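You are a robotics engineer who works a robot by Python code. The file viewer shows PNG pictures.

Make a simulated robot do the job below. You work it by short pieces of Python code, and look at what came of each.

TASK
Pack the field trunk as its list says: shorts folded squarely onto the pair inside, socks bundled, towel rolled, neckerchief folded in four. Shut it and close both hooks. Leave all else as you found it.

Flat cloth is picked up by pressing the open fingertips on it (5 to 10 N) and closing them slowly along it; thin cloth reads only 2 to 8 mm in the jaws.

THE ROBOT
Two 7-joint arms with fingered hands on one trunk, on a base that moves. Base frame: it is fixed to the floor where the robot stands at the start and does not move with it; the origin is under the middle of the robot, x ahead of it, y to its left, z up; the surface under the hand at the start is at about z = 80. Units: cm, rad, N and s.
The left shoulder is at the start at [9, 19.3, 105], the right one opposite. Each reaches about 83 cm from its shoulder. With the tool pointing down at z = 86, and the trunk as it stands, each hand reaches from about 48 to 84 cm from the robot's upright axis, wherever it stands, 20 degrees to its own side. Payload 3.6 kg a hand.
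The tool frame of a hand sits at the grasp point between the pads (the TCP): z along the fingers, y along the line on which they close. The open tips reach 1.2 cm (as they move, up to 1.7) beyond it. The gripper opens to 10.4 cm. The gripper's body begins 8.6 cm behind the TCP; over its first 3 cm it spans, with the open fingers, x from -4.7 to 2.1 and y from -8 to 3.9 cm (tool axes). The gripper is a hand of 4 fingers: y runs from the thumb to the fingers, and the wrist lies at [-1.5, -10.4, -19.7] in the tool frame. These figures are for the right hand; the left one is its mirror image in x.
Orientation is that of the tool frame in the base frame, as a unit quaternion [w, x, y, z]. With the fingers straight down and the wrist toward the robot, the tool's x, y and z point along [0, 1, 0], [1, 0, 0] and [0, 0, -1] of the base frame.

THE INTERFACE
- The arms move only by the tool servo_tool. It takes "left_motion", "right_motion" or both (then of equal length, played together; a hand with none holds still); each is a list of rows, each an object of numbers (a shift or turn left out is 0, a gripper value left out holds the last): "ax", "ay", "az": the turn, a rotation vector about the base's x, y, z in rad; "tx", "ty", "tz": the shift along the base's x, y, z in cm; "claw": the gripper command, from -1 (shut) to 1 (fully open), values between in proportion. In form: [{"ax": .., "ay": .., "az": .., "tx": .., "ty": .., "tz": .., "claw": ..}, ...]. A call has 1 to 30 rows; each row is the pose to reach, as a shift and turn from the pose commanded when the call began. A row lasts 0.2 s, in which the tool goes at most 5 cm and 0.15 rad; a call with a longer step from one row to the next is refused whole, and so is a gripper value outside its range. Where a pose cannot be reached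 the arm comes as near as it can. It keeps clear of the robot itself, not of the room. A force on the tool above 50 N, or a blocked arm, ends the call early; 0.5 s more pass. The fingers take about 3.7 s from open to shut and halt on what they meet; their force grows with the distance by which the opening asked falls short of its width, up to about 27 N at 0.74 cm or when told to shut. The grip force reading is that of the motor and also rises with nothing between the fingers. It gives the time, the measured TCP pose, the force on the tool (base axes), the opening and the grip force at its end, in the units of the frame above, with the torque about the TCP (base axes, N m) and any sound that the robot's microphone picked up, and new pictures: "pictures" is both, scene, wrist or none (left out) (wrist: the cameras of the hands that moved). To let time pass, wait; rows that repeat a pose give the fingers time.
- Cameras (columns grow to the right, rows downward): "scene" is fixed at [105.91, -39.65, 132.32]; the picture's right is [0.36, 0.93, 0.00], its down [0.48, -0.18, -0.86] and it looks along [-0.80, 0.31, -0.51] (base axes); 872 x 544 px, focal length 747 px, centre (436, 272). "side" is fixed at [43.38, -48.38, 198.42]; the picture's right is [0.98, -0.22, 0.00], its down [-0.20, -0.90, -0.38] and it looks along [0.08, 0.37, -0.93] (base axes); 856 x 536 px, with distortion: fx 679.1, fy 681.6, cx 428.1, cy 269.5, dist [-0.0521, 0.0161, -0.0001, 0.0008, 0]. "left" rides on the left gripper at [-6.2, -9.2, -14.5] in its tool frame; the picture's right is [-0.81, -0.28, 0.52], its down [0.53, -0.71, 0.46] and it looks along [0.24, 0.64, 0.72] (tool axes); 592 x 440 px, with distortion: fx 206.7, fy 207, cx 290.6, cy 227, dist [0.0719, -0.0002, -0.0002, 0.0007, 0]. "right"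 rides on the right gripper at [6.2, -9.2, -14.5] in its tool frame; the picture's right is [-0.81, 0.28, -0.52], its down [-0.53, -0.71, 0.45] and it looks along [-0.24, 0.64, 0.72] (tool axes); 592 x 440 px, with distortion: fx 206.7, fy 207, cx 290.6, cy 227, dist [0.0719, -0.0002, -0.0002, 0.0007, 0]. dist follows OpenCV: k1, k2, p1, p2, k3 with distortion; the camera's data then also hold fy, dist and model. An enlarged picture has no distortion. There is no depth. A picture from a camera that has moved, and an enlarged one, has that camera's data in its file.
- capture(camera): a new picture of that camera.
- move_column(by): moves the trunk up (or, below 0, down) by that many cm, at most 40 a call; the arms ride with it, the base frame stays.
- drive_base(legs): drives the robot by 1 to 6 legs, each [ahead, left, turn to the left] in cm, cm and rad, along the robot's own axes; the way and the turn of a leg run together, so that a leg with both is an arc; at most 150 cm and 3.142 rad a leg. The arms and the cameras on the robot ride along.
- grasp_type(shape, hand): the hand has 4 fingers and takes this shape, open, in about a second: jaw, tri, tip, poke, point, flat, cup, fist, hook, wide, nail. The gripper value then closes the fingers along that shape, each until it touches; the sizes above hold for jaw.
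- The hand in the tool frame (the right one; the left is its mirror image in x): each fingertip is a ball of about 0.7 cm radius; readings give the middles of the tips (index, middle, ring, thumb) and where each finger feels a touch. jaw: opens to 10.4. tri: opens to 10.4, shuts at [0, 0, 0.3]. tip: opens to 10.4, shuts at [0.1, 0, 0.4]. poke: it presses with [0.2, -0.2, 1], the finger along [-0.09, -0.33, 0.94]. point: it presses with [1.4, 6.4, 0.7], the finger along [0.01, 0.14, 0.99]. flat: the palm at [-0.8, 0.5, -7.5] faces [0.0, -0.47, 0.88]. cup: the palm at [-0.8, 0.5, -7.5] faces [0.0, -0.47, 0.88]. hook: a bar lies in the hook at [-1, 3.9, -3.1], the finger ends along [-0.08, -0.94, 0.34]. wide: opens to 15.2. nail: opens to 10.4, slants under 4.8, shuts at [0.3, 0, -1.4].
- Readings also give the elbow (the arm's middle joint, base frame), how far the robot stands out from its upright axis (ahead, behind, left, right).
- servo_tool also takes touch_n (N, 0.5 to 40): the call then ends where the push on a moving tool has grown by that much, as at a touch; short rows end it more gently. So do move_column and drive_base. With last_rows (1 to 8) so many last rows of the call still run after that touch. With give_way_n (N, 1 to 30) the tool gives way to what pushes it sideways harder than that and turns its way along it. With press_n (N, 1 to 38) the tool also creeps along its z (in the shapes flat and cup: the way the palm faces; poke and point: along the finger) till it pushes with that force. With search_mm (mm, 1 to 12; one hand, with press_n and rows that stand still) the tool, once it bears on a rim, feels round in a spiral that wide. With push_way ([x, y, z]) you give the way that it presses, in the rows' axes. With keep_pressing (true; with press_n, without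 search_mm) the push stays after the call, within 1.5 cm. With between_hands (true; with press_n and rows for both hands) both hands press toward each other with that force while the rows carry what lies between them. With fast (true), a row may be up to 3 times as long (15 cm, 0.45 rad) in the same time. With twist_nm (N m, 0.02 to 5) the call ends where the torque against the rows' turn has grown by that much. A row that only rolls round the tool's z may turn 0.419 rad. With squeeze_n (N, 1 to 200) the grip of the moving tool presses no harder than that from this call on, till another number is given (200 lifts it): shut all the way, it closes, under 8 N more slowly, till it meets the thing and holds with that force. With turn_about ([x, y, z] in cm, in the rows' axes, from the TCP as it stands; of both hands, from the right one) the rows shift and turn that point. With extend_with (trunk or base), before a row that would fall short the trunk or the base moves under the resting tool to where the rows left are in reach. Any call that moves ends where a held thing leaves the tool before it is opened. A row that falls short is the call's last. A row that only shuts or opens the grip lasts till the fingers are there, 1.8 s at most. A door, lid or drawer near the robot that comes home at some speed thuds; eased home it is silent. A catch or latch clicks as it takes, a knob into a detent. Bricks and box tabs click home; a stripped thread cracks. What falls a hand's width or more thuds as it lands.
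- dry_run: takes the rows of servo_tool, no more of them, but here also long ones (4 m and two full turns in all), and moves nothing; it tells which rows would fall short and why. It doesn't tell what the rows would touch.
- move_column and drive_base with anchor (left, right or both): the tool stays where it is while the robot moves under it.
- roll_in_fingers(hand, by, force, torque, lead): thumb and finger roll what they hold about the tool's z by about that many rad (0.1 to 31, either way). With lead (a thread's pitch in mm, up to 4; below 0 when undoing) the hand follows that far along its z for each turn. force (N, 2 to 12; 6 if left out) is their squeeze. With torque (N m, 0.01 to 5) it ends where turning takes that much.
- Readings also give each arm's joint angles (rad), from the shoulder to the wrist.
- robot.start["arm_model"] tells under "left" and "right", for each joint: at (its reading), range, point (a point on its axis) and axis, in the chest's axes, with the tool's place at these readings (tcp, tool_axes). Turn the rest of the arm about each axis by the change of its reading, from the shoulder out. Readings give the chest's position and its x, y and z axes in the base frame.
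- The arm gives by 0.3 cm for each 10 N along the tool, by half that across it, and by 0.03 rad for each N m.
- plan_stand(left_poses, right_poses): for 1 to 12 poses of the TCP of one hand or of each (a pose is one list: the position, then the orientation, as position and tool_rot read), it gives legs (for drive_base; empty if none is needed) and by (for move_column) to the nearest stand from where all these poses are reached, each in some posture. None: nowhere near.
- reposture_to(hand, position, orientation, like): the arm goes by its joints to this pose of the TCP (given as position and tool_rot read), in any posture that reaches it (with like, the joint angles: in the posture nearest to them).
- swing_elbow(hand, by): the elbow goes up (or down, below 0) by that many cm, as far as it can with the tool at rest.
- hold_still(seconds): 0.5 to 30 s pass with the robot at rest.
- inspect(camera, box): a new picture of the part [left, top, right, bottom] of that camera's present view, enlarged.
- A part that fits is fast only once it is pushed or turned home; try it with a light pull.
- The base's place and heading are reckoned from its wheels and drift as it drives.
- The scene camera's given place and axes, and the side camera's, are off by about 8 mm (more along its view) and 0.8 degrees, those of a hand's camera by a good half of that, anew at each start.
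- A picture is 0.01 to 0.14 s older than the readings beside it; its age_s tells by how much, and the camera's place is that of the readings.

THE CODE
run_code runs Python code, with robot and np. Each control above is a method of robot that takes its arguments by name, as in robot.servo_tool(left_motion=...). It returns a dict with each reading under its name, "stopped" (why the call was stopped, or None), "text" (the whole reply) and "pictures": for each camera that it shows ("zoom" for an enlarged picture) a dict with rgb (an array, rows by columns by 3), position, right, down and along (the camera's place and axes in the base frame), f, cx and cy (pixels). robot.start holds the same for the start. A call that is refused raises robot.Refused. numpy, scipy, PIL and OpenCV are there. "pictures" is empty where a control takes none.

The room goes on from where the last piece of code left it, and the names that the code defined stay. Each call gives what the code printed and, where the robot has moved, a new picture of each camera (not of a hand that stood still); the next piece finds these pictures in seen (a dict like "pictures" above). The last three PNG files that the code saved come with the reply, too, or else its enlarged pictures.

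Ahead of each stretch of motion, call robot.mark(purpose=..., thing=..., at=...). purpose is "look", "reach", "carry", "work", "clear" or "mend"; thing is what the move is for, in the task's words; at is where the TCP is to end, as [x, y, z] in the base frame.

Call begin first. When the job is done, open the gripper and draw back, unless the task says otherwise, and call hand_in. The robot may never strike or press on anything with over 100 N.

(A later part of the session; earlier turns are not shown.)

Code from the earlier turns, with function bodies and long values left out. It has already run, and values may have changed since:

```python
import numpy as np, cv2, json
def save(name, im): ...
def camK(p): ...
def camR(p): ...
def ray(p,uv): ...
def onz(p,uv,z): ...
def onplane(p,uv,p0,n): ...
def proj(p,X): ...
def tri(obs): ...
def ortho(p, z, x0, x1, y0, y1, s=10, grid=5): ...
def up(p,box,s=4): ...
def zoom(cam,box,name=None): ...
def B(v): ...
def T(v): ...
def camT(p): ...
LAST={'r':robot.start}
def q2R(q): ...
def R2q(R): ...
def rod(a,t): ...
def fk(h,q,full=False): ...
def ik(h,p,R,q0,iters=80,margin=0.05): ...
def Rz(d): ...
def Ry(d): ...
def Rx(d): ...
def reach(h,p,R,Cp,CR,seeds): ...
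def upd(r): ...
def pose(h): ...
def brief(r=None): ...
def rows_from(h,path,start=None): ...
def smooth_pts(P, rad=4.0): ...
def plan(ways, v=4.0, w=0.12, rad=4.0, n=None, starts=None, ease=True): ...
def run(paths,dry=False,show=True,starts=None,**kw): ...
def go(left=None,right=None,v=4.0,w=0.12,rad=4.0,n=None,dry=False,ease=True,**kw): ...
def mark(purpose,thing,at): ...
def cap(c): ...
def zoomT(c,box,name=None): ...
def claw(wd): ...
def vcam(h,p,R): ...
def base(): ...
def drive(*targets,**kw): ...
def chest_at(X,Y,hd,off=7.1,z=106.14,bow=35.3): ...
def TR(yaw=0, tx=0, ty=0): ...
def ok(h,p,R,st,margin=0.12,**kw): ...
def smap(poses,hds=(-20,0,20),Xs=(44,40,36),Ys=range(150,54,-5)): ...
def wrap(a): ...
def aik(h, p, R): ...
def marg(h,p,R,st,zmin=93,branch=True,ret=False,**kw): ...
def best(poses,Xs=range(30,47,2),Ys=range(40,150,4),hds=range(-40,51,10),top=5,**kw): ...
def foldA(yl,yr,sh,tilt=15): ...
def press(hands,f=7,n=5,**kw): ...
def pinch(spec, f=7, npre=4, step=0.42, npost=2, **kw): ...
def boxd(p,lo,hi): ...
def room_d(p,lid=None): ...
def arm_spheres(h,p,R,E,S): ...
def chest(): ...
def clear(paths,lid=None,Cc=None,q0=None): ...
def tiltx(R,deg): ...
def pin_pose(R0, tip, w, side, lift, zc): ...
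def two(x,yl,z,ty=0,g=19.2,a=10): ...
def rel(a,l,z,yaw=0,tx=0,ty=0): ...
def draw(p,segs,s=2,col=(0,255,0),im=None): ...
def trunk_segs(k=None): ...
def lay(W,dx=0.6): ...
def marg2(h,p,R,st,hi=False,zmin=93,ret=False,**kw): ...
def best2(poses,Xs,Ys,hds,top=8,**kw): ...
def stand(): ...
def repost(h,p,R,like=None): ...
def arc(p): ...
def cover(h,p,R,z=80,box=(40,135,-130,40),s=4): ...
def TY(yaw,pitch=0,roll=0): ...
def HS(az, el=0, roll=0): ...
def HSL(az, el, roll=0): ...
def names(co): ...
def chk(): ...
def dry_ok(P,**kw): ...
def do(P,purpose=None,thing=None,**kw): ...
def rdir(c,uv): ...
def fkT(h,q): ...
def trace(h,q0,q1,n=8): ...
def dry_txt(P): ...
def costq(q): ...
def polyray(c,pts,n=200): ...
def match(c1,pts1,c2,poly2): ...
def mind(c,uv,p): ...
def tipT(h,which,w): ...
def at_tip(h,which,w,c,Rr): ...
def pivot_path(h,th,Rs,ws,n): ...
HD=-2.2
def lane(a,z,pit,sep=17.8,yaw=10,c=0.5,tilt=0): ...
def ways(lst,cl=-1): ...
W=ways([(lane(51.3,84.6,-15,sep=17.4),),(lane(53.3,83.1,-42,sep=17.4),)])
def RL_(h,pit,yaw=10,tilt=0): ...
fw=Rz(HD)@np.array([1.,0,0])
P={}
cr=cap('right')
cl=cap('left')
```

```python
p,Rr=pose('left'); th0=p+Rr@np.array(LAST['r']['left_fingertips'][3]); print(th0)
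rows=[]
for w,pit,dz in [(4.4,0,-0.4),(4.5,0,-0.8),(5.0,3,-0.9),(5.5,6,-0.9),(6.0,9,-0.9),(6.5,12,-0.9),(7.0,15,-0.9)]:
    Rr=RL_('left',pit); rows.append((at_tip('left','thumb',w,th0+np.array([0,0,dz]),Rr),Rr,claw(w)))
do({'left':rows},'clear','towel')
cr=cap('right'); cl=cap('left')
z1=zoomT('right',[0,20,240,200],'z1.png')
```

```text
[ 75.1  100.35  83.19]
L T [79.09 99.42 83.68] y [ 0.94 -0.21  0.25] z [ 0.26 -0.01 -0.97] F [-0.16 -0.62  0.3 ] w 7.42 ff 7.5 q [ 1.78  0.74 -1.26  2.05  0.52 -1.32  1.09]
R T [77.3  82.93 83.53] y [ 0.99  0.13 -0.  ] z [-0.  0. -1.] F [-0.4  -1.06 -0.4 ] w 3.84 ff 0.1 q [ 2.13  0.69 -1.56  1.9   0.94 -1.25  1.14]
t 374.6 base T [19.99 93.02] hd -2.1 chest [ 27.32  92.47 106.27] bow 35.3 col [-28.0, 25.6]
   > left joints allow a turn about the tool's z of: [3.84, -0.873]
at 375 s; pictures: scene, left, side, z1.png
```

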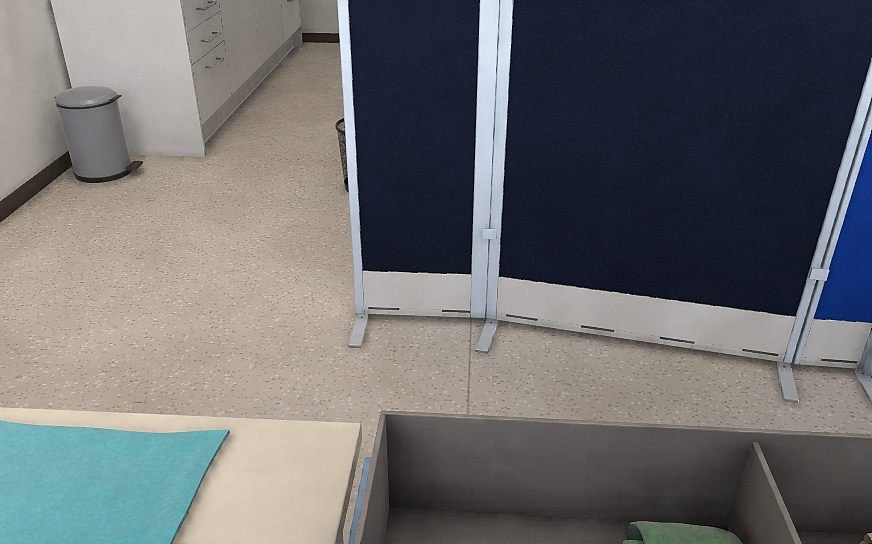

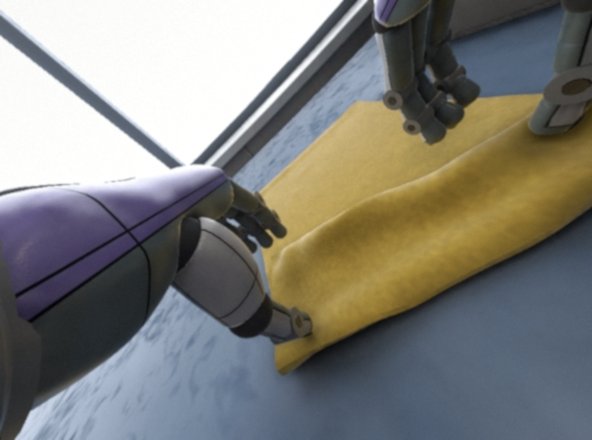

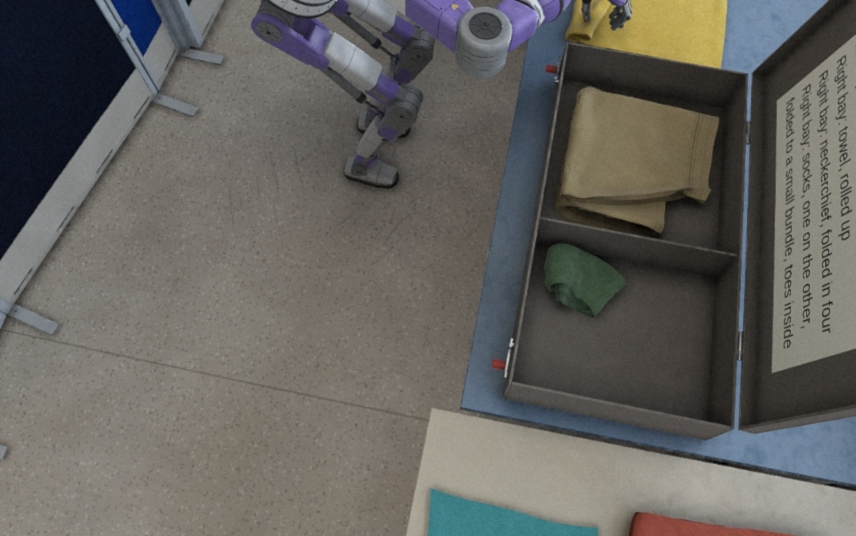

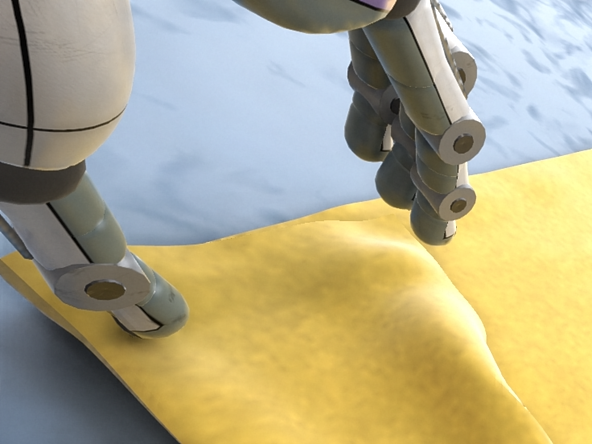

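```python
pL,RL=pose('left'); pR,RR=pose('right')
W={'left':[(pL+np.array([0,0,2.5]),RL,claw(7.8)),(np.array([76.6,97.0,87.5]),RL_('left',5,5,10),claw(9))],
   'right':[(pR+np.array([0,0,2.5]),RR,claw(5)),(np.array([74.3,83.5,87.5]),RL_('right',5,5,10),claw(7.5))]}
P=plan(W,v=1.5,w=0.1); print(len(P['left']),np.round(RL_('left',5,5,10),2))
do(P,'reach','towel')
cr=cap('right'); cl=cap('left')
z=zoomT('side',[545,0,635,56],'z1.png')
save('o1.png',np.hstack([ortho(cl,82.0,64,92,72,110,s=16),ortho(cr,82.0,64,92,72,110,s=16)]))
```

```text
7 [[ 0.14  0.99  0.08]
 [ 0.98 -0.12 -0.18]
 [-0.16  0.1  -0.98]]
L T [76.68 97.   87.49] y [ 0.99 -0.12  0.1 ] z [ 0.08 -0.18 -0.98] F [ 0.03 -0.31 -0.5 ] w 9.0 ff 0.0 q [ 1.82  0.71 -1.12  2.05  0.79 -1.41  1.17]
R T [74.26 83.52 87.52] y [0.99 0.05 0.1 ] z [ 0.09  0.17 -0.98] F [-0.33 -1.69 -0.4 ] w 7.49 ff 0.0 q [ 2.12  0.81 -1.49  2.13  0.88 -1.25  1.36]
t 377.3 base T [19.99 93.04] hd -2.1 chest [ 27.3   92.49 106.37] bow 35.2 col [-28.0, 25.6]
   > left joints allow a turn about the tool's z of: [3.665, -2.094]
   > right joints allow a turn about the tool's z of: [1.92, -3.84]
at 377 s; pictures: scene, right, left, side, z1.png, o1.png
```

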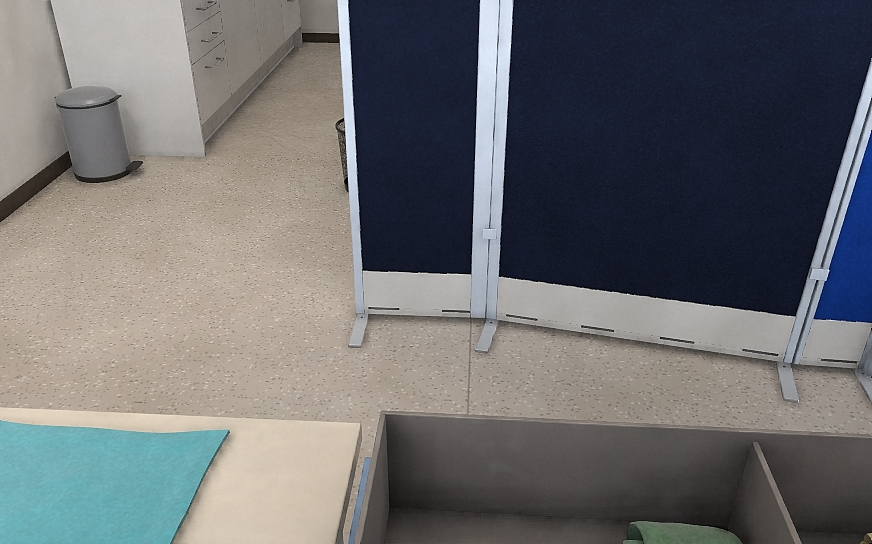

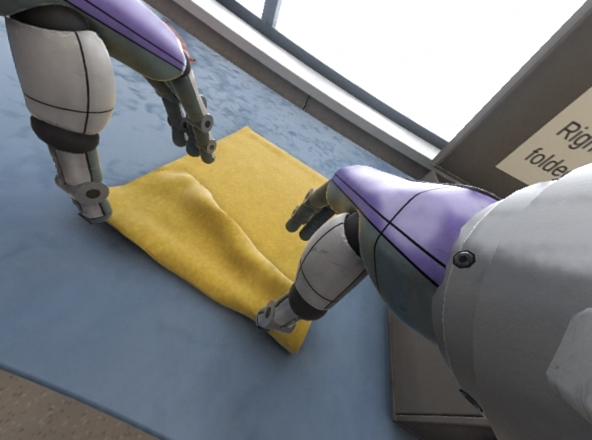

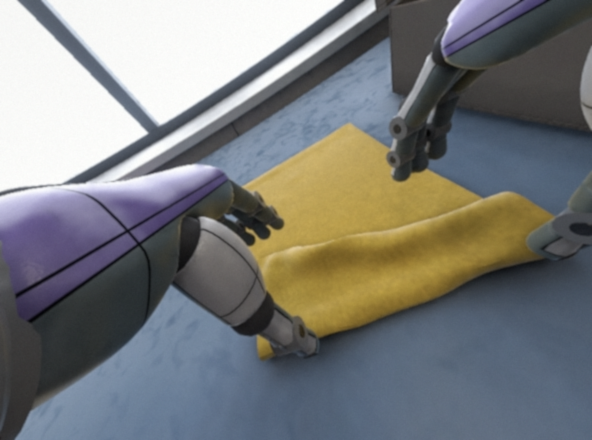

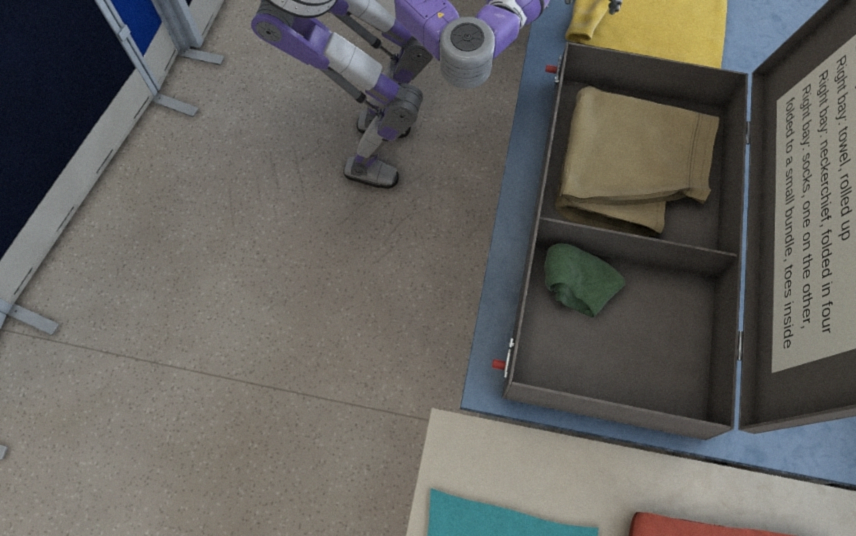

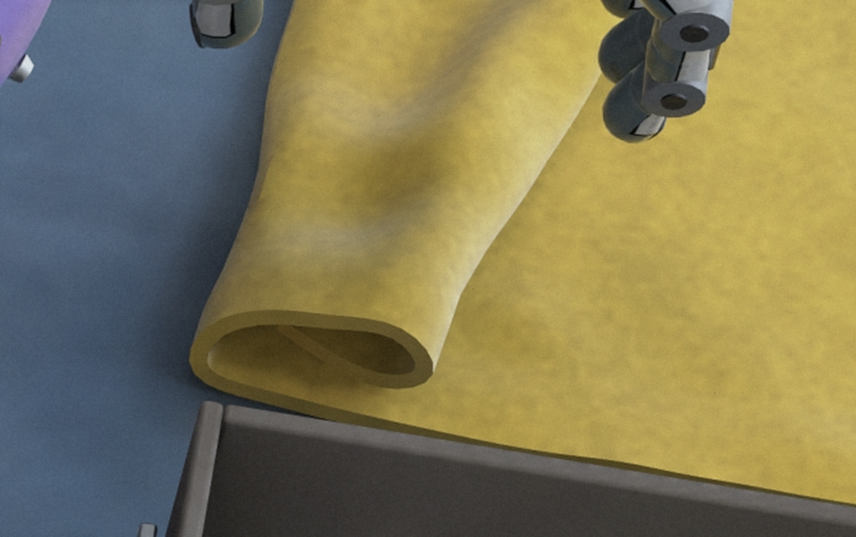

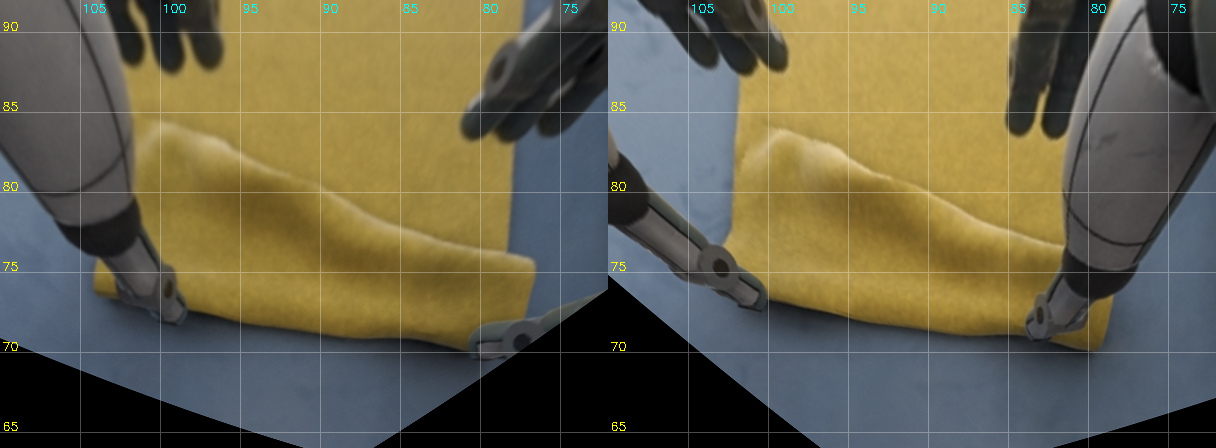

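```python
def tips_pose(h,Y,ct,cf,yaw=5,tilt=10):
    """thumb centre (X,z), finger centre (X,z) -> pose; Y is the TCP's Y at X=75"""
    d=np.array(cf,float)-np.array(ct,float); D=np.linalg.norm(d); w=min(max(D-1.5,0.0),10.4)
    pit=np.degrees(np.arctan2(d[1],d[0])); Rr=RL_(h,pit,yaw,tilt)
    m=(np.array(cf,float)+np.array(ct,float))/2
    c=np.array([m[0],Y+(m[0]-75)*np.tan(np.radians(HD)),m[1]])
    return c-Rr@np.array([0,-0.03,0.31]),Rr,claw(w),w,pit
def key_rows(K,Ys,vmax=1.2,dw=0.5,dp=6.0,**kw):
    """K: {hand:[(ct,cf),...]} equal length; first key is approached from the present pose"""
    P={h:[] for h in K}; nk=len(next(iter(K.values())))
    for k in range(1,nk):
        n=1
        for h in K:
            a=tips_pose(h,Ys[h],*K[h][k-1],**kw); b=tips_pose(h,Ys[h],*K[h][k],**kw)
            mv=max(np.linalg.norm(np.subtract(K[h][k][i],K[h][k-1][i])) for i in (0,1))
            n=max(n,int(np.ceil(max(mv/vmax,abs(a[3]-b[3])/dw,abs(a[4]-b[4])/dp))))
        for h in K:
            for s in np.linspace(0,1,n+1)[1:]:
                ct=(1-s)*np.array(K[h][k-1][0])+s*np.array(K[h][k][0]); cf=(1-s)*np.array(K[h][k-1][1])+s*np.array(K[h][k][1])
                P[h].append(tips_pose(h,Ys[h],ct,cf,**kw)[:3])
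    return P
def now_tips(h):
    p,Rr=pose(h); t=np.array(LAST['r'][h+'_fingertips']); a=p+Rr@t[3]; b=p+Rr@((t[0]+t[1])/2)
    return (a[0],a[2]),(b[0],b[2])
Ys={'left':97.1,'right':83.5}
print(now_tips('left'),now_tips('right'))
K={'left':[now_tips('left'),((73.6,86.0),(85.4,85.6)),((73.8,84.0),(85.4,81.75)),((70.9,83.5),(82.6,81.7)),((70.9,80.95),(82.2,81.7)),((72.8,80.95),(76.8,81.7))],
   'right':[now_tips('right'),((69.5,84.0),(79.0,84.8)),((69.5,80.95),(79.0,81.7)),((70.0,80.95),(77.8,81.7)),((70.2,80.95),(77.4,81.7)),((72.0,80.95),(76.0,81.7))]}
P=key_rows(K,Ys); print(len(P['left']))
do(P,'work','towel')
cr=cap('right'); cl=cap('left')
z=zoomT('side',[545,0,635,56],'z1.png')
save('a.png',np.hstack([up(cl,(230,80,592,380),2),up(cr,(0,80,362,380),2)]))
```

```text
((np.float64(71.43062039622177), np.float64(86.61831232661591)), (np.float64(81.89043009405182), np.float64(87.62791857678448))) ((np.float64(69.75806487555052), np.float64(86.76846500086444)), (np.float64(78.73375398649574), np.float64(87.55020918133313)))
30
L T [74.74 97.12 81.62] y [ 0.97 -0.12  0.2 ] z [ 0.17 -0.18 -0.97] F [ 0.12 -0.27 -0.3 ] w 2.38 ff 0.0 q [ 1.67  0.77 -1.21  2.16  0.51 -1.32  1.28]
R T [74.01 83.56 81.6 ] y [0.98 0.05 0.2 ] z [ 0.19  0.17 -0.97] F [-0.36 -1.15  0.2 ] w 2.23 ff 3.6 q [ 1.97  0.83 -1.56  2.17  0.56 -1.19  1.48]
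t 383.7 base T [19.99 93.04] hd -2.1 chest [ 27.29  92.48 106.39] bow 35.2 col [-28.0, 25.6]
   > left joints allow a turn about the tool's z of: [4.014, -1.745]
   > right joints allow a turn about the tool's z of: [1.745, -0.873]
at 384 s; pictures: scene, right, left, side, z1.png, a.png
```

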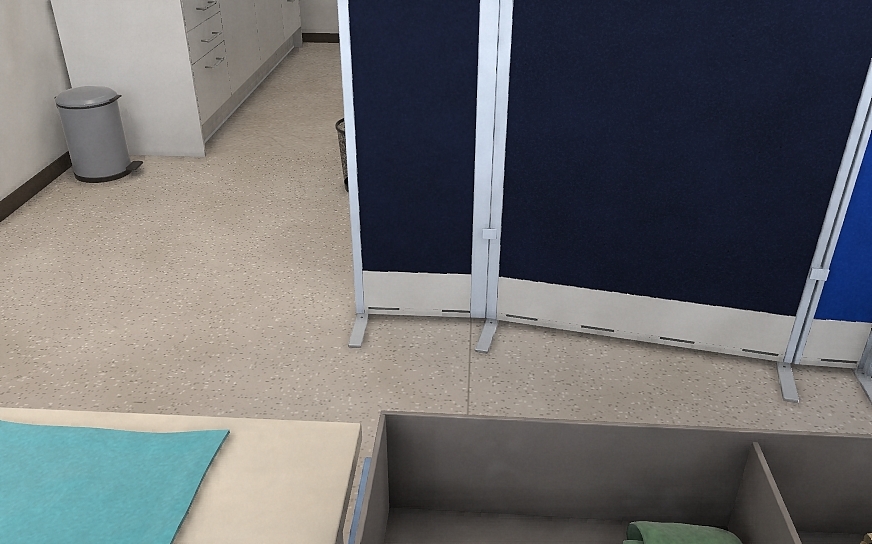

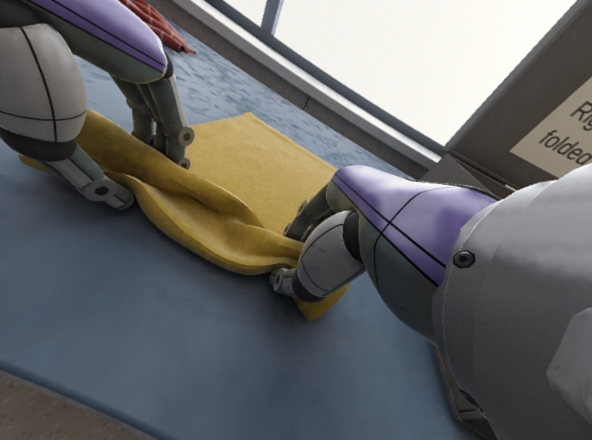

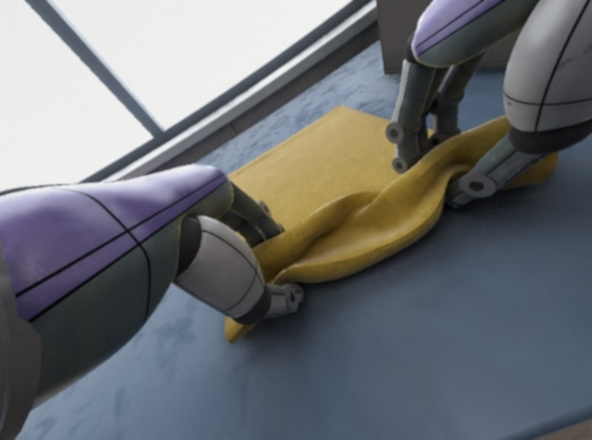

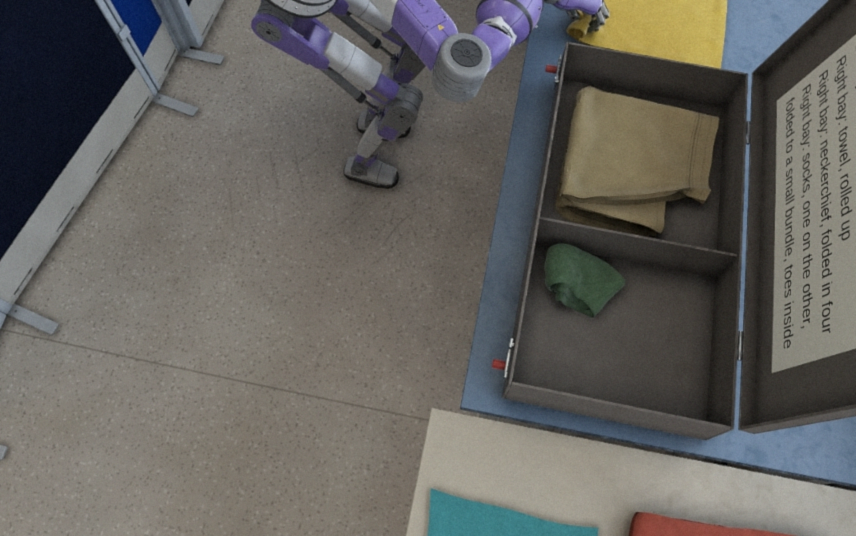

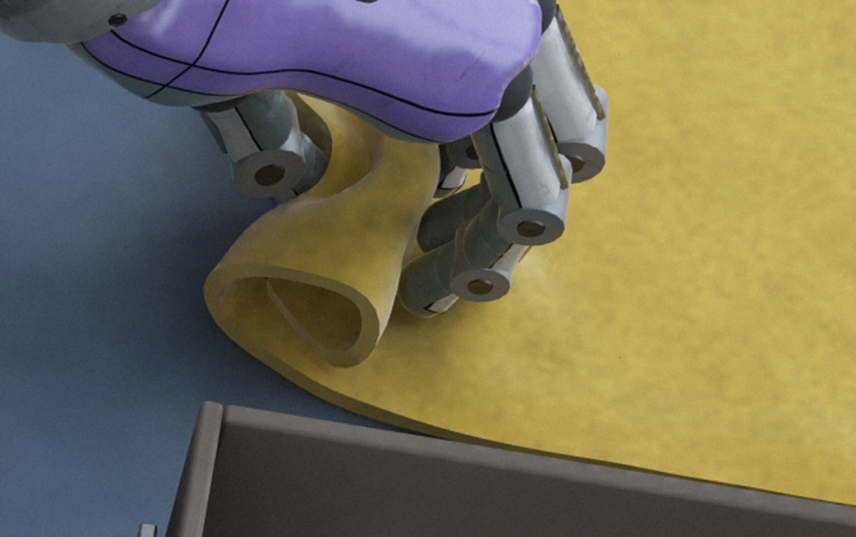

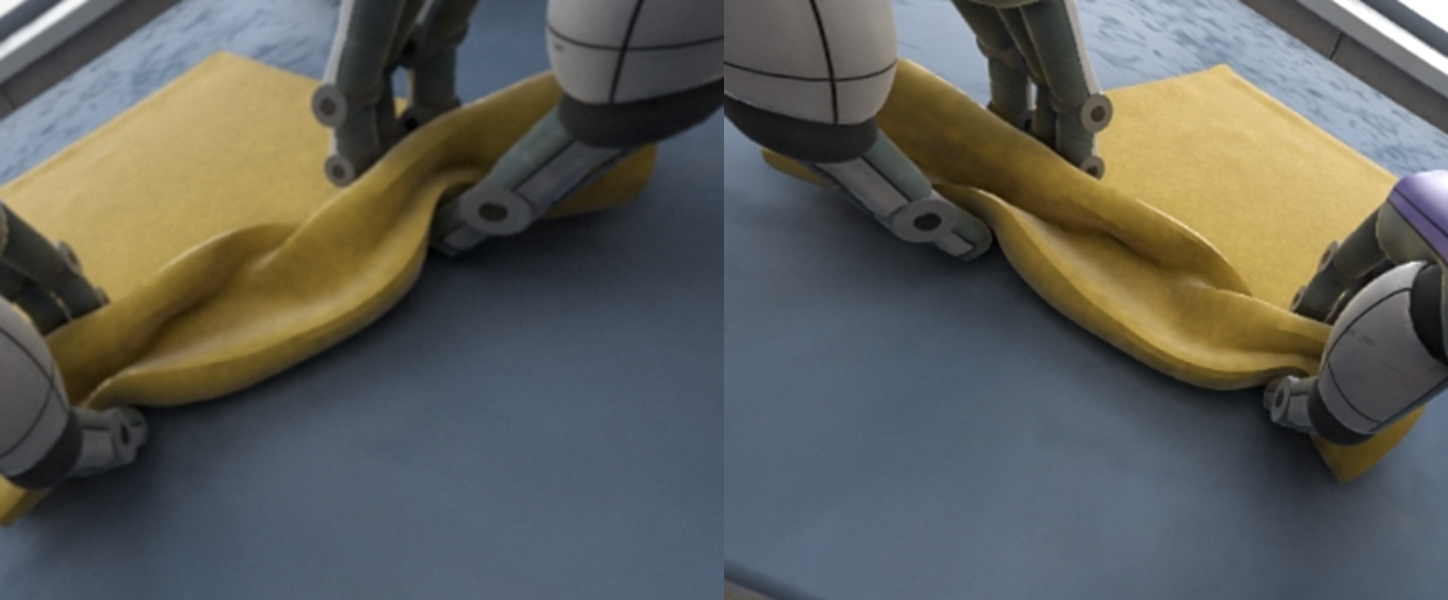

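```python
def sh(k,dx): return ((k[0][0]+dx,k[0][1]),(k[1][0]+dx,k[1][1]))
Ks=[((73.4,81.2),(76.8,81.7)),((74.0,83.2),(77.1,81.85)),((75.6,84.4),(78.0,82.0))]
K={'left':[now_tips('left')]+Ks,'right':[now_tips('right')]+[sh(k,-0.7) for k in Ks]}
P=key_rows(K,Ys); print(len(P['left']))
do(P,'work','towel')
cr=cap('right'); cl=cap('left')
z=zoomT('side',[545,0,635,56],'z1.png')
save('a.png',np.hstack([up(cl,(230,80,592,380),2),up(cr,(0,80,362,380),2)]))
```

```text
12
L T [77.04 97.13 83.47] y [ 0.71 -0.11 -0.69] z [-0.7  -0.15 -0.7 ] F [ 0.13 -0.05 -1.3 ] w 1.97 ff 0.1 q [ 1.96  0.35 -1.13  1.08  1.44 -1.75  0.74]
R T [76.28 83.36 83.38] y [ 0.72  0.06 -0.69] z [-0.69  0.2  -0.7 ] F [-0.99 -1.22 -0.5 ] w 1.78 ff 0.0 q [ 2.12  0.41 -1.48  1.1   1.72 -1.58  0.74]
t 387.0 base T [19.98 93.03] hd -2.1 chest [ 27.29  92.48 106.29] bow 35.2 col [-28.0, 25.6]
   > left joints allow a turn about the tool's z of: [1.222, -1.047]
   > right joints allow a turn about the tool's z of: [1.047, -1.222]
at 387 s; pictures: scene, right, left, side, z1.png, a.png
```

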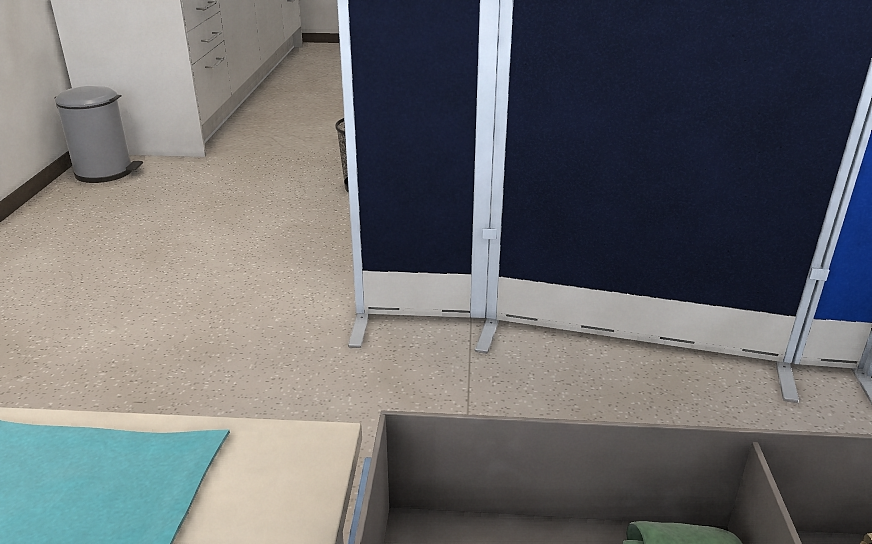

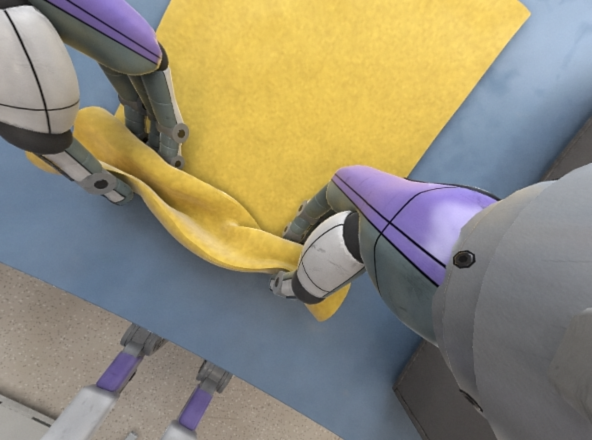

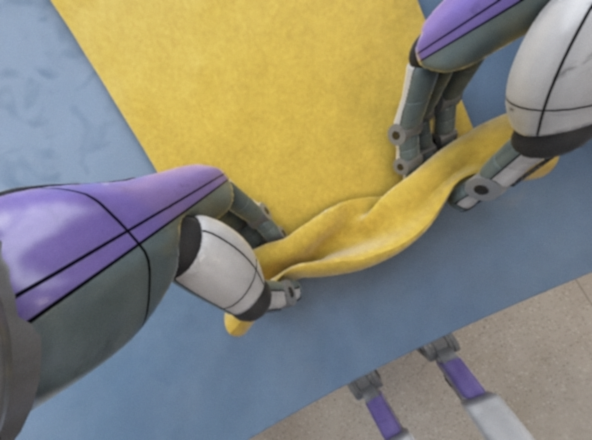

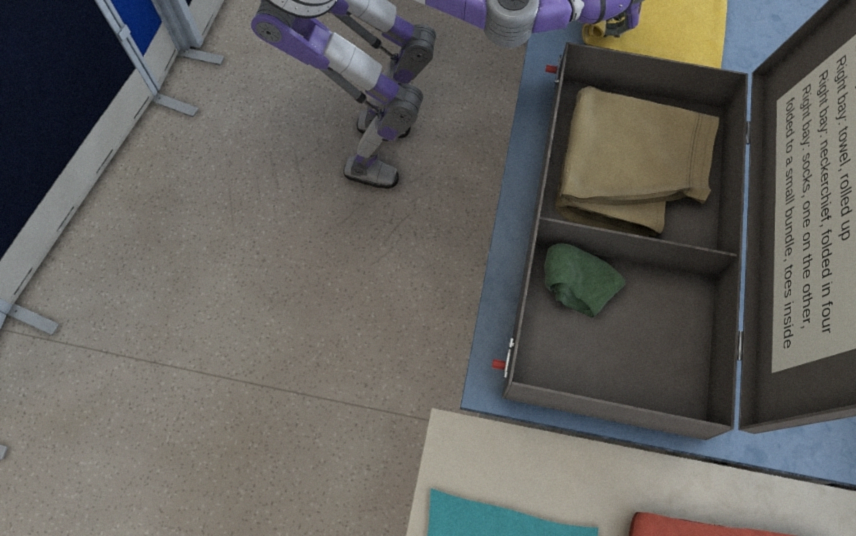

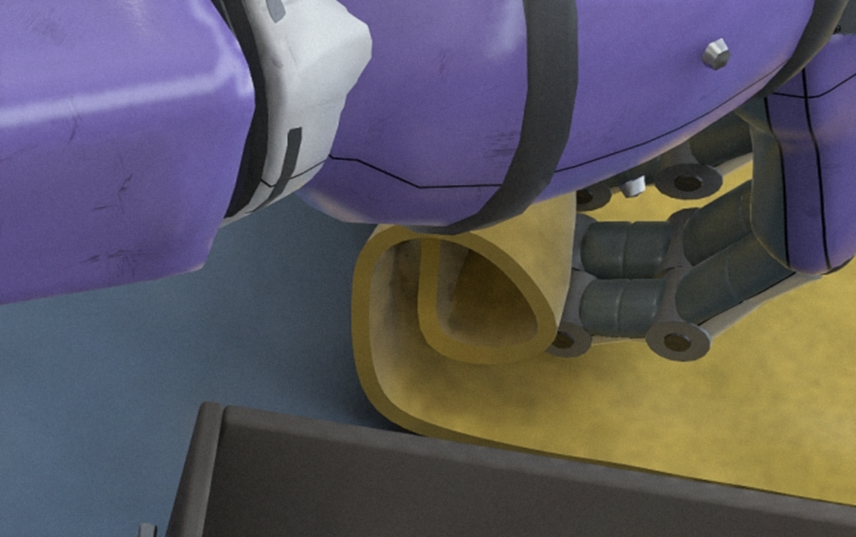

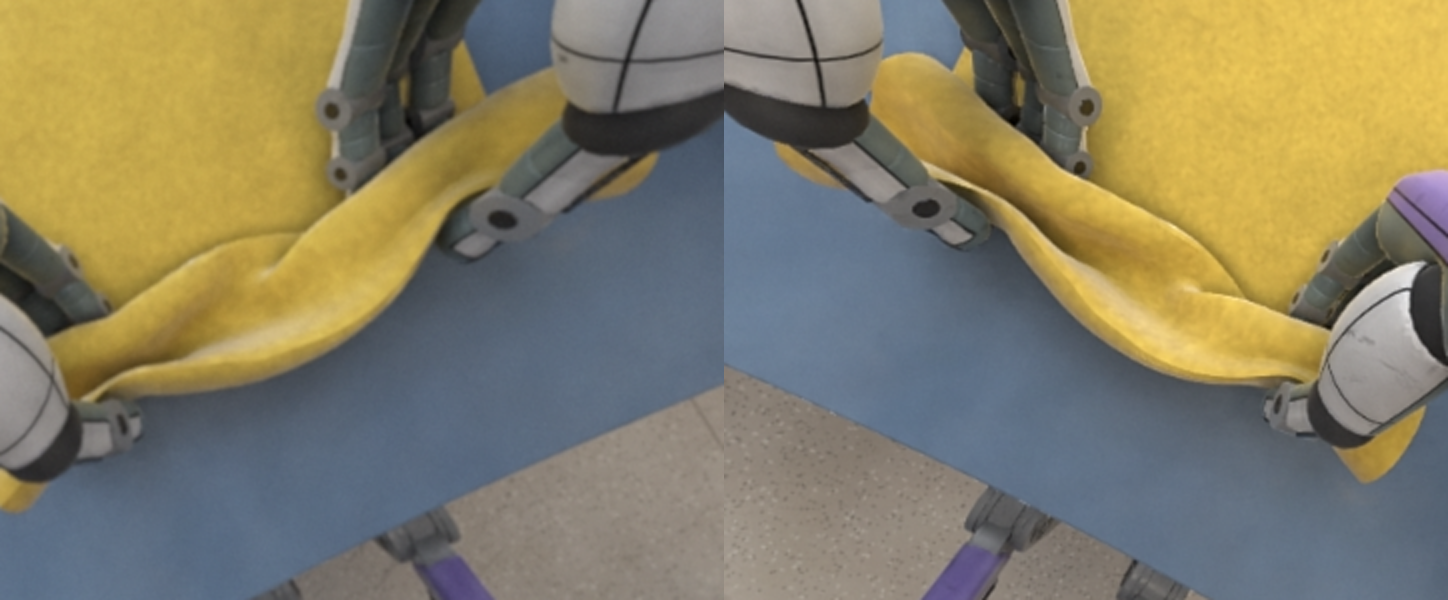

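```python
Ks=[((77.0,84.5),(80.2,81.9)),((78.6,84.2),(83.0,81.9)),((80.0,83.9),(85.3,82.0))]
K={'left':[now_tips('left')]+Ks,'right':[now_tips('right')]+[sh(k,-0.7) for k in Ks]}
P=key_rows(K,Ys); print(len(P['left']))
do(P,'work','towel')
def look_roll(box=(555,0,645,56),zz=82.5,x0=64,x1=96):
    global cr,cl
    cr=cap('right'); cl=cap('left')
    zoomT('side',list(box),'z1.png')
    save('o1.png',np.hstack([ortho(cl,zz,x0,x1,72,110,s=16),ortho(cr,zz,x0,x1,72,110,s=16)]))
look_roll()
```

```text
7
L T [82.82 96.83 83.2 ] y [ 0.94 -0.13 -0.33] z [-0.34 -0.16 -0.93] F [-0.02 -0.45 -0.7 ] w 4.13 ff 0.1 q [ 1.93  0.45 -1.16  1.32  1.2  -1.44  0.79]
R T [82.13 83.16 83.25] y [ 0.95  0.04 -0.32] z [-0.32  0.18 -0.93] F [-0.71 -1.09 -0.3 ] w 3.89 ff 0.1 q [ 2.14  0.52 -1.51  1.35  1.42 -1.25  0.85]
t 389.0 base T [19.99 93.04] hd -2.1 chest [ 27.32  92.47 106.3 ] bow 35.3 col [-28.0, 25.6]
   > left joints allow a turn about the tool's z of: [1.222, -1.396]
   > right joints allow a turn about the tool's z of: [1.396, -1.396]
at 389 s; pictures: scene, right, left, side, z1.png, o1.png
```

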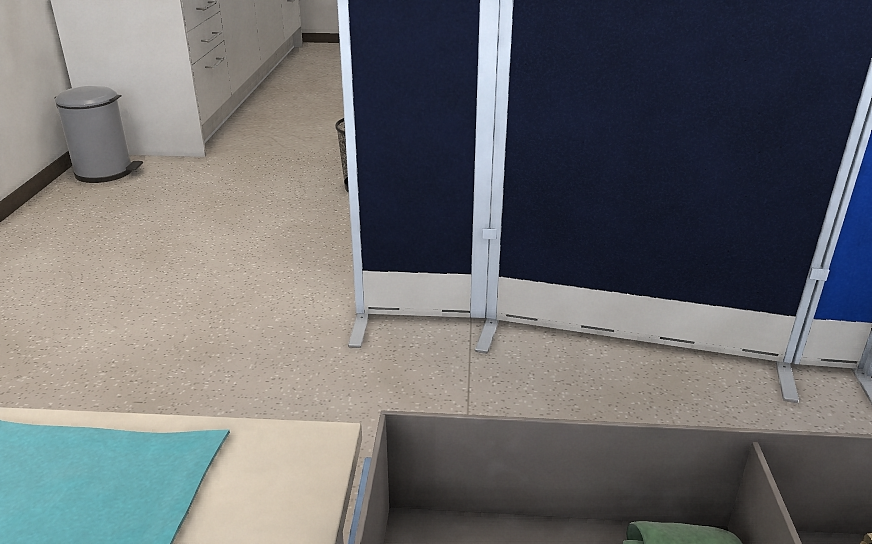

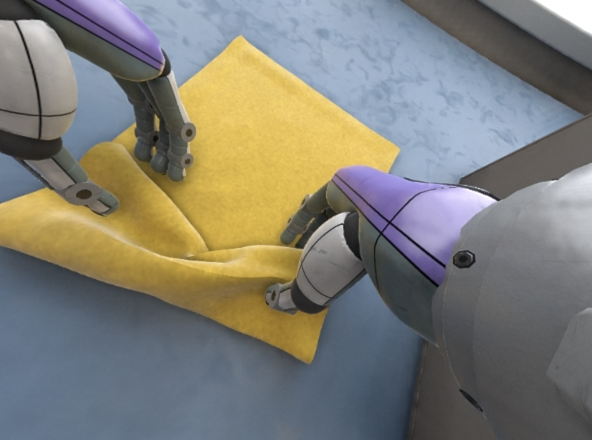

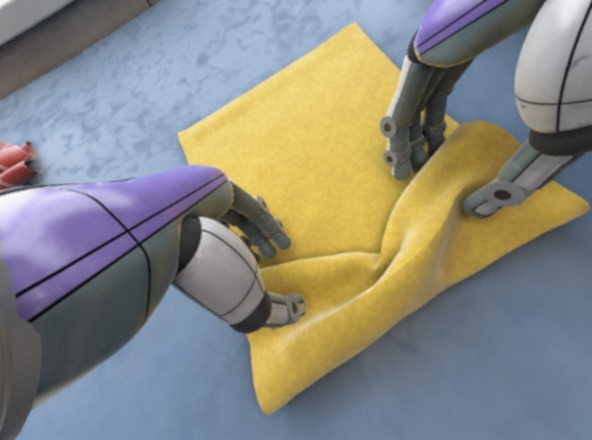

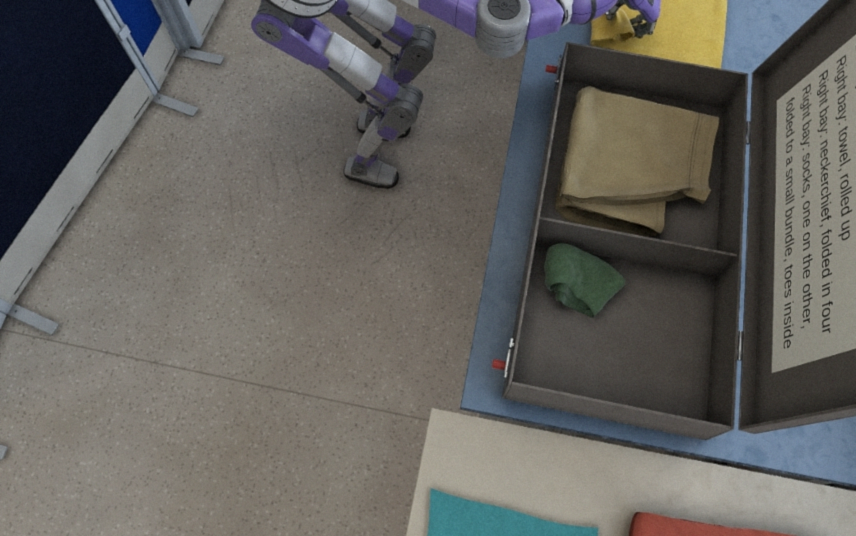

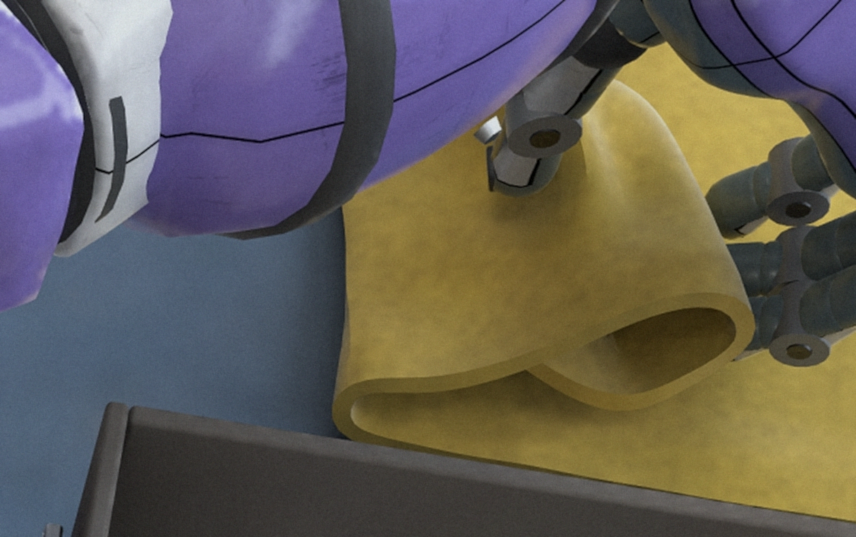

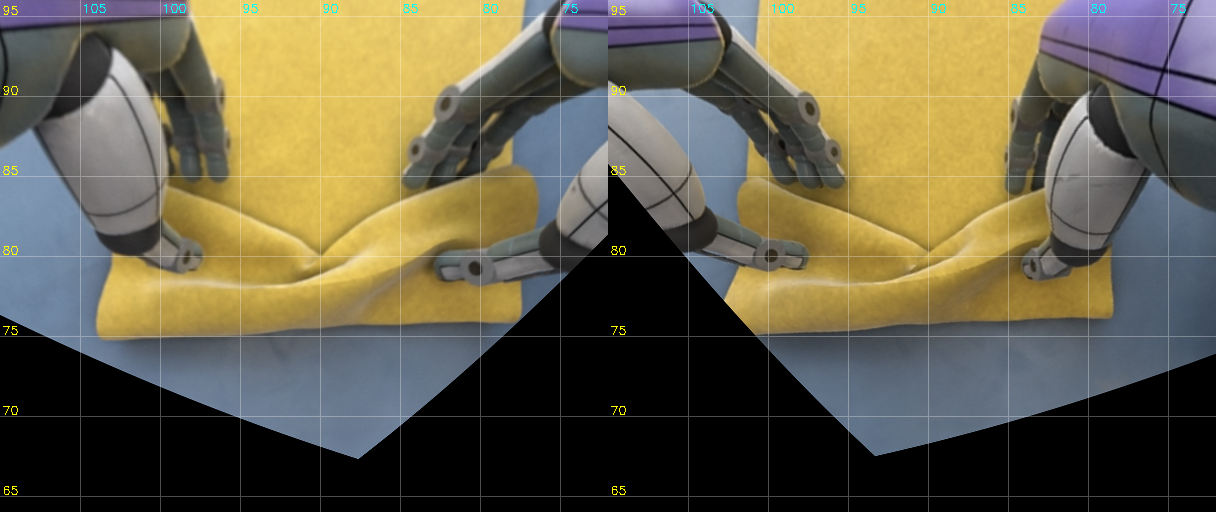

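```python
Ks=[((79.3,82.5),(85.8,81.7)),((80.4,82.2),(83.4,81.8)),((80.4,82.2),(83.4,81.8))]
K={'left':[now_tips('left')]+Ks,'right':[now_tips('right')]+[sh(k,-0.4) for k in Ks]}
P=key_rows(K,Ys); 
for h in P: P[h]+= [P[h][-1]]
do(P,'mend','towel',squeeze_n=10)
Ys2={'left':97.4,'right':83.2}
Ks=[((79.2,85.0),(82.2,84.6)),((76.3,87.2),(79.2,86.5))]
K={'left':[((80.4,82.2),(83.4,81.8))]+Ks,'right':[sh(((80.4,82.2),(83.4,81.8)),-0.4)]+[sh(k,-0.5) for k in Ks]}
P=key_rows(K,Ys2)
do(P,'mend','towel')
look_roll(box=(545,0,635,56),zz=86)
```

```text
L T [81.97 96.88 82.3 ] y [ 0.99 -0.12 -0.11] z [-0.13 -0.17 -0.98] F [-0.13  0.05 -0.6 ] w 1.63 ff 7.3 q [ 1.85  0.57 -1.18  1.62  0.98 -1.32  0.96]
R T [81.56 83.17 82.31] y [ 0.99  0.04 -0.12] z [-0.13  0.18 -0.97] F [-0.04 -1.12  0.1 ] w 1.49 ff 4.9 q [ 2.1   0.63 -1.54  1.61  1.17 -1.11  1.05]
t 392.0 base T [20.   93.03] hd -2.1 chest [ 27.31  92.48 106.3 ] bow 35.2 col [-28.0, 25.6]
   > left joints allow a turn about the tool's z of: [1.745, -1.92]
   > right joints allow a turn about the tool's z of: [1.92, -1.745]
STOPPED: stopped in row 7 (left hand): the held thing left the tool; the commanded pose is now the measured one
L T [78.19 97.36 86.88] y [ 0.97 -0.13 -0.2 ] z [-0.22 -0.17 -0.96] F [ 0.18  0.08 -0.7 ] w 1.56 ff 0.1 q [ 1.93  0.61 -1.14  1.71  1.14 -1.48  1.  ]
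R T [77.64 83.09 86.87] y [ 0.98  0.05 -0.21] z [-0.21  0.18 -0.96] F [ 0.04 -1.3  -0.9 ] w 1.32 ff 0.9 q [ 2.19  0.68 -1.5   1.71  1.31 -1.25  1.06]
t 393.8 base T [20.   93.03] hd -2.1 chest [ 27.31  92.48 106.34] bow 35.2 col [-28.0, 25.6]
   > left joints allow a turn about the tool's z of: [2.094, -1.92]
   > right joints allow a turn about the tool's z of: [1.92, -2.094]
   > stopped in row 7 (left hand): the held thing left the tool; the commanded pose is now the measured one
at 394 s; pictures: scene, right, left, side, z1.png, o1.png
```

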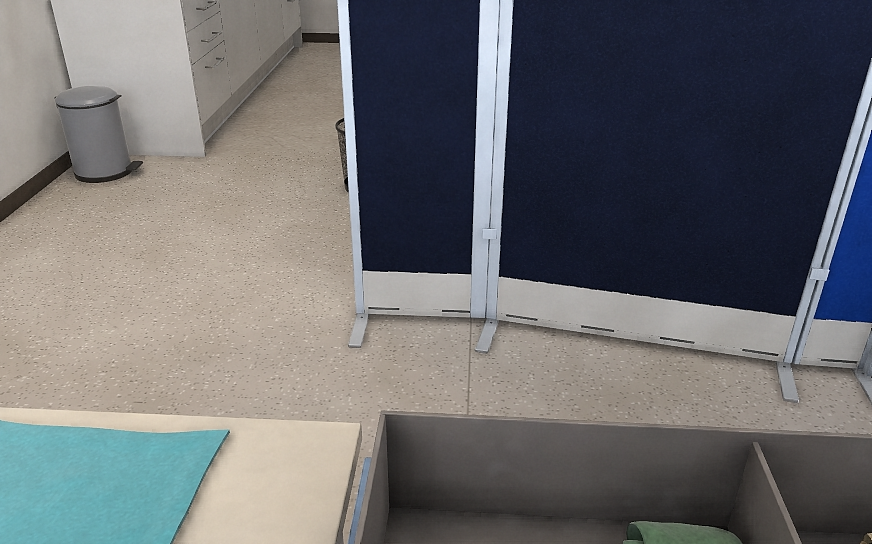

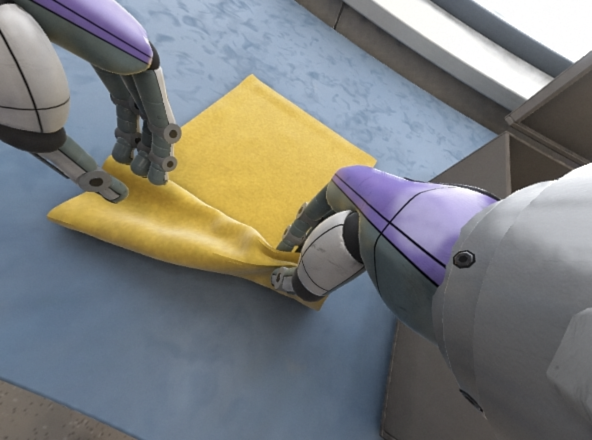

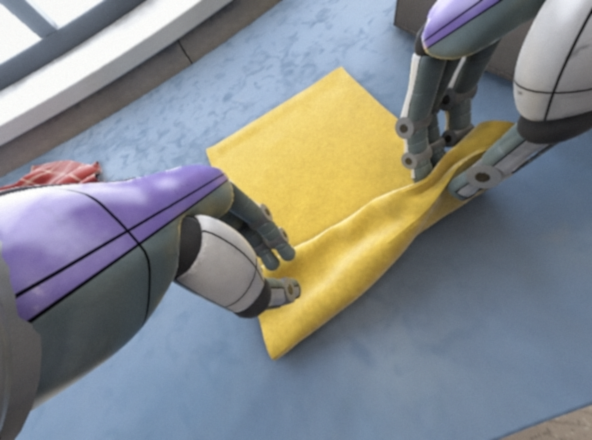

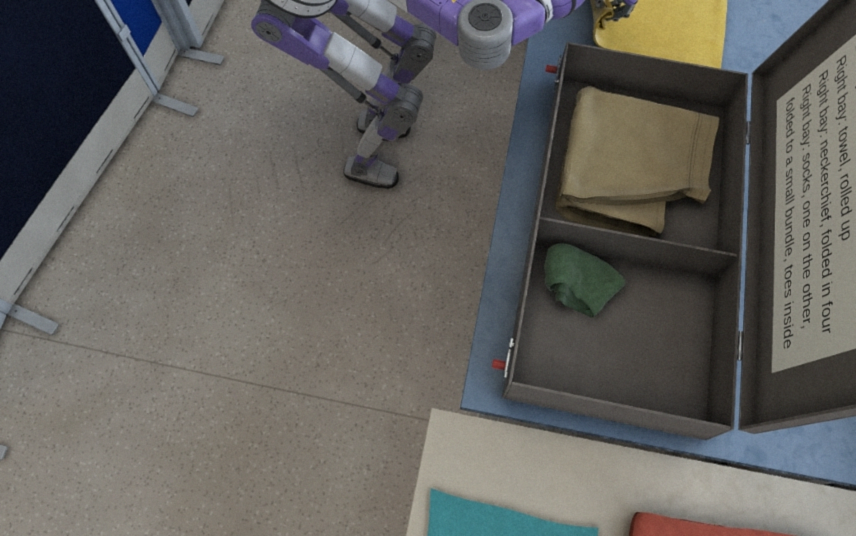

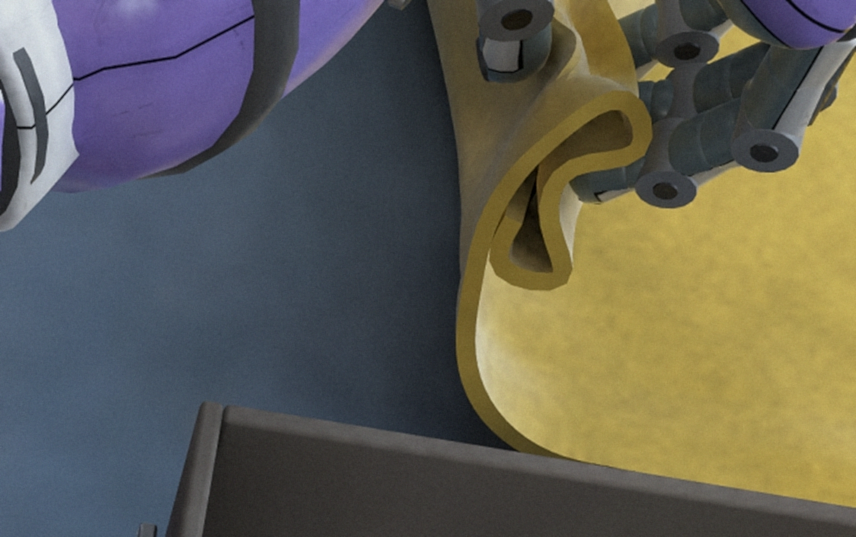

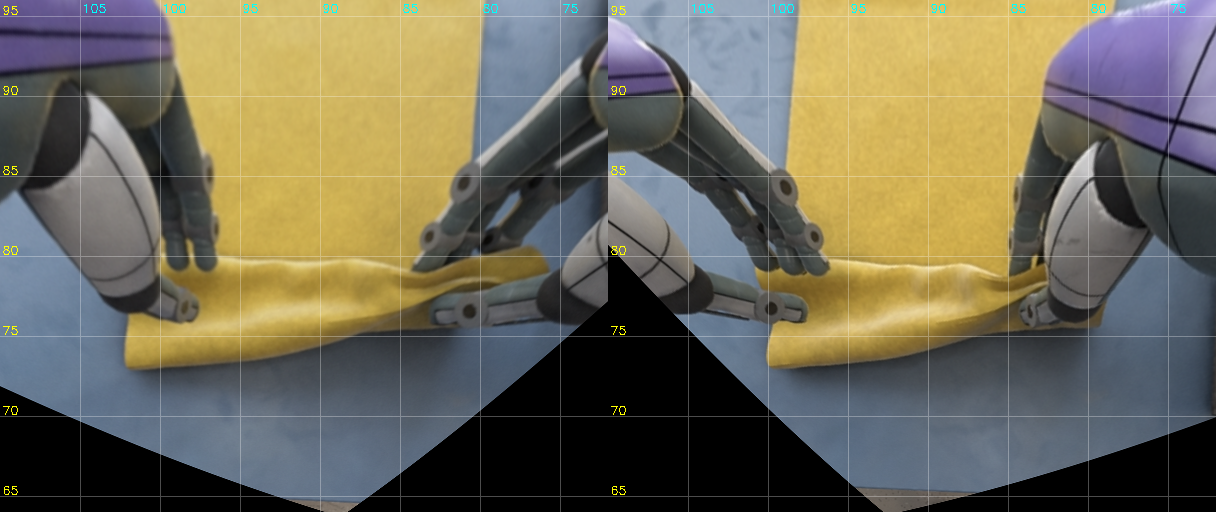

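```python
save('o1.png',np.hstack([ortho(cl,82.0,68,92,84,110,s=24,grid=2),ortho(cr,82.0,68,92,84,110,s=24,grid=2)]))
z1=zoomT('right',[20,100,280,290],'z1.png'); z2=zoomT('left',[240,170,480,370],'z2.png')
print(cl['position'],cr['position'])
```

```text
[ 72.03  94.92 103.83] [ 71.71  86.17 103.9 ]
at 394 s; pictures: o1.png, z1.png, z2.png
```

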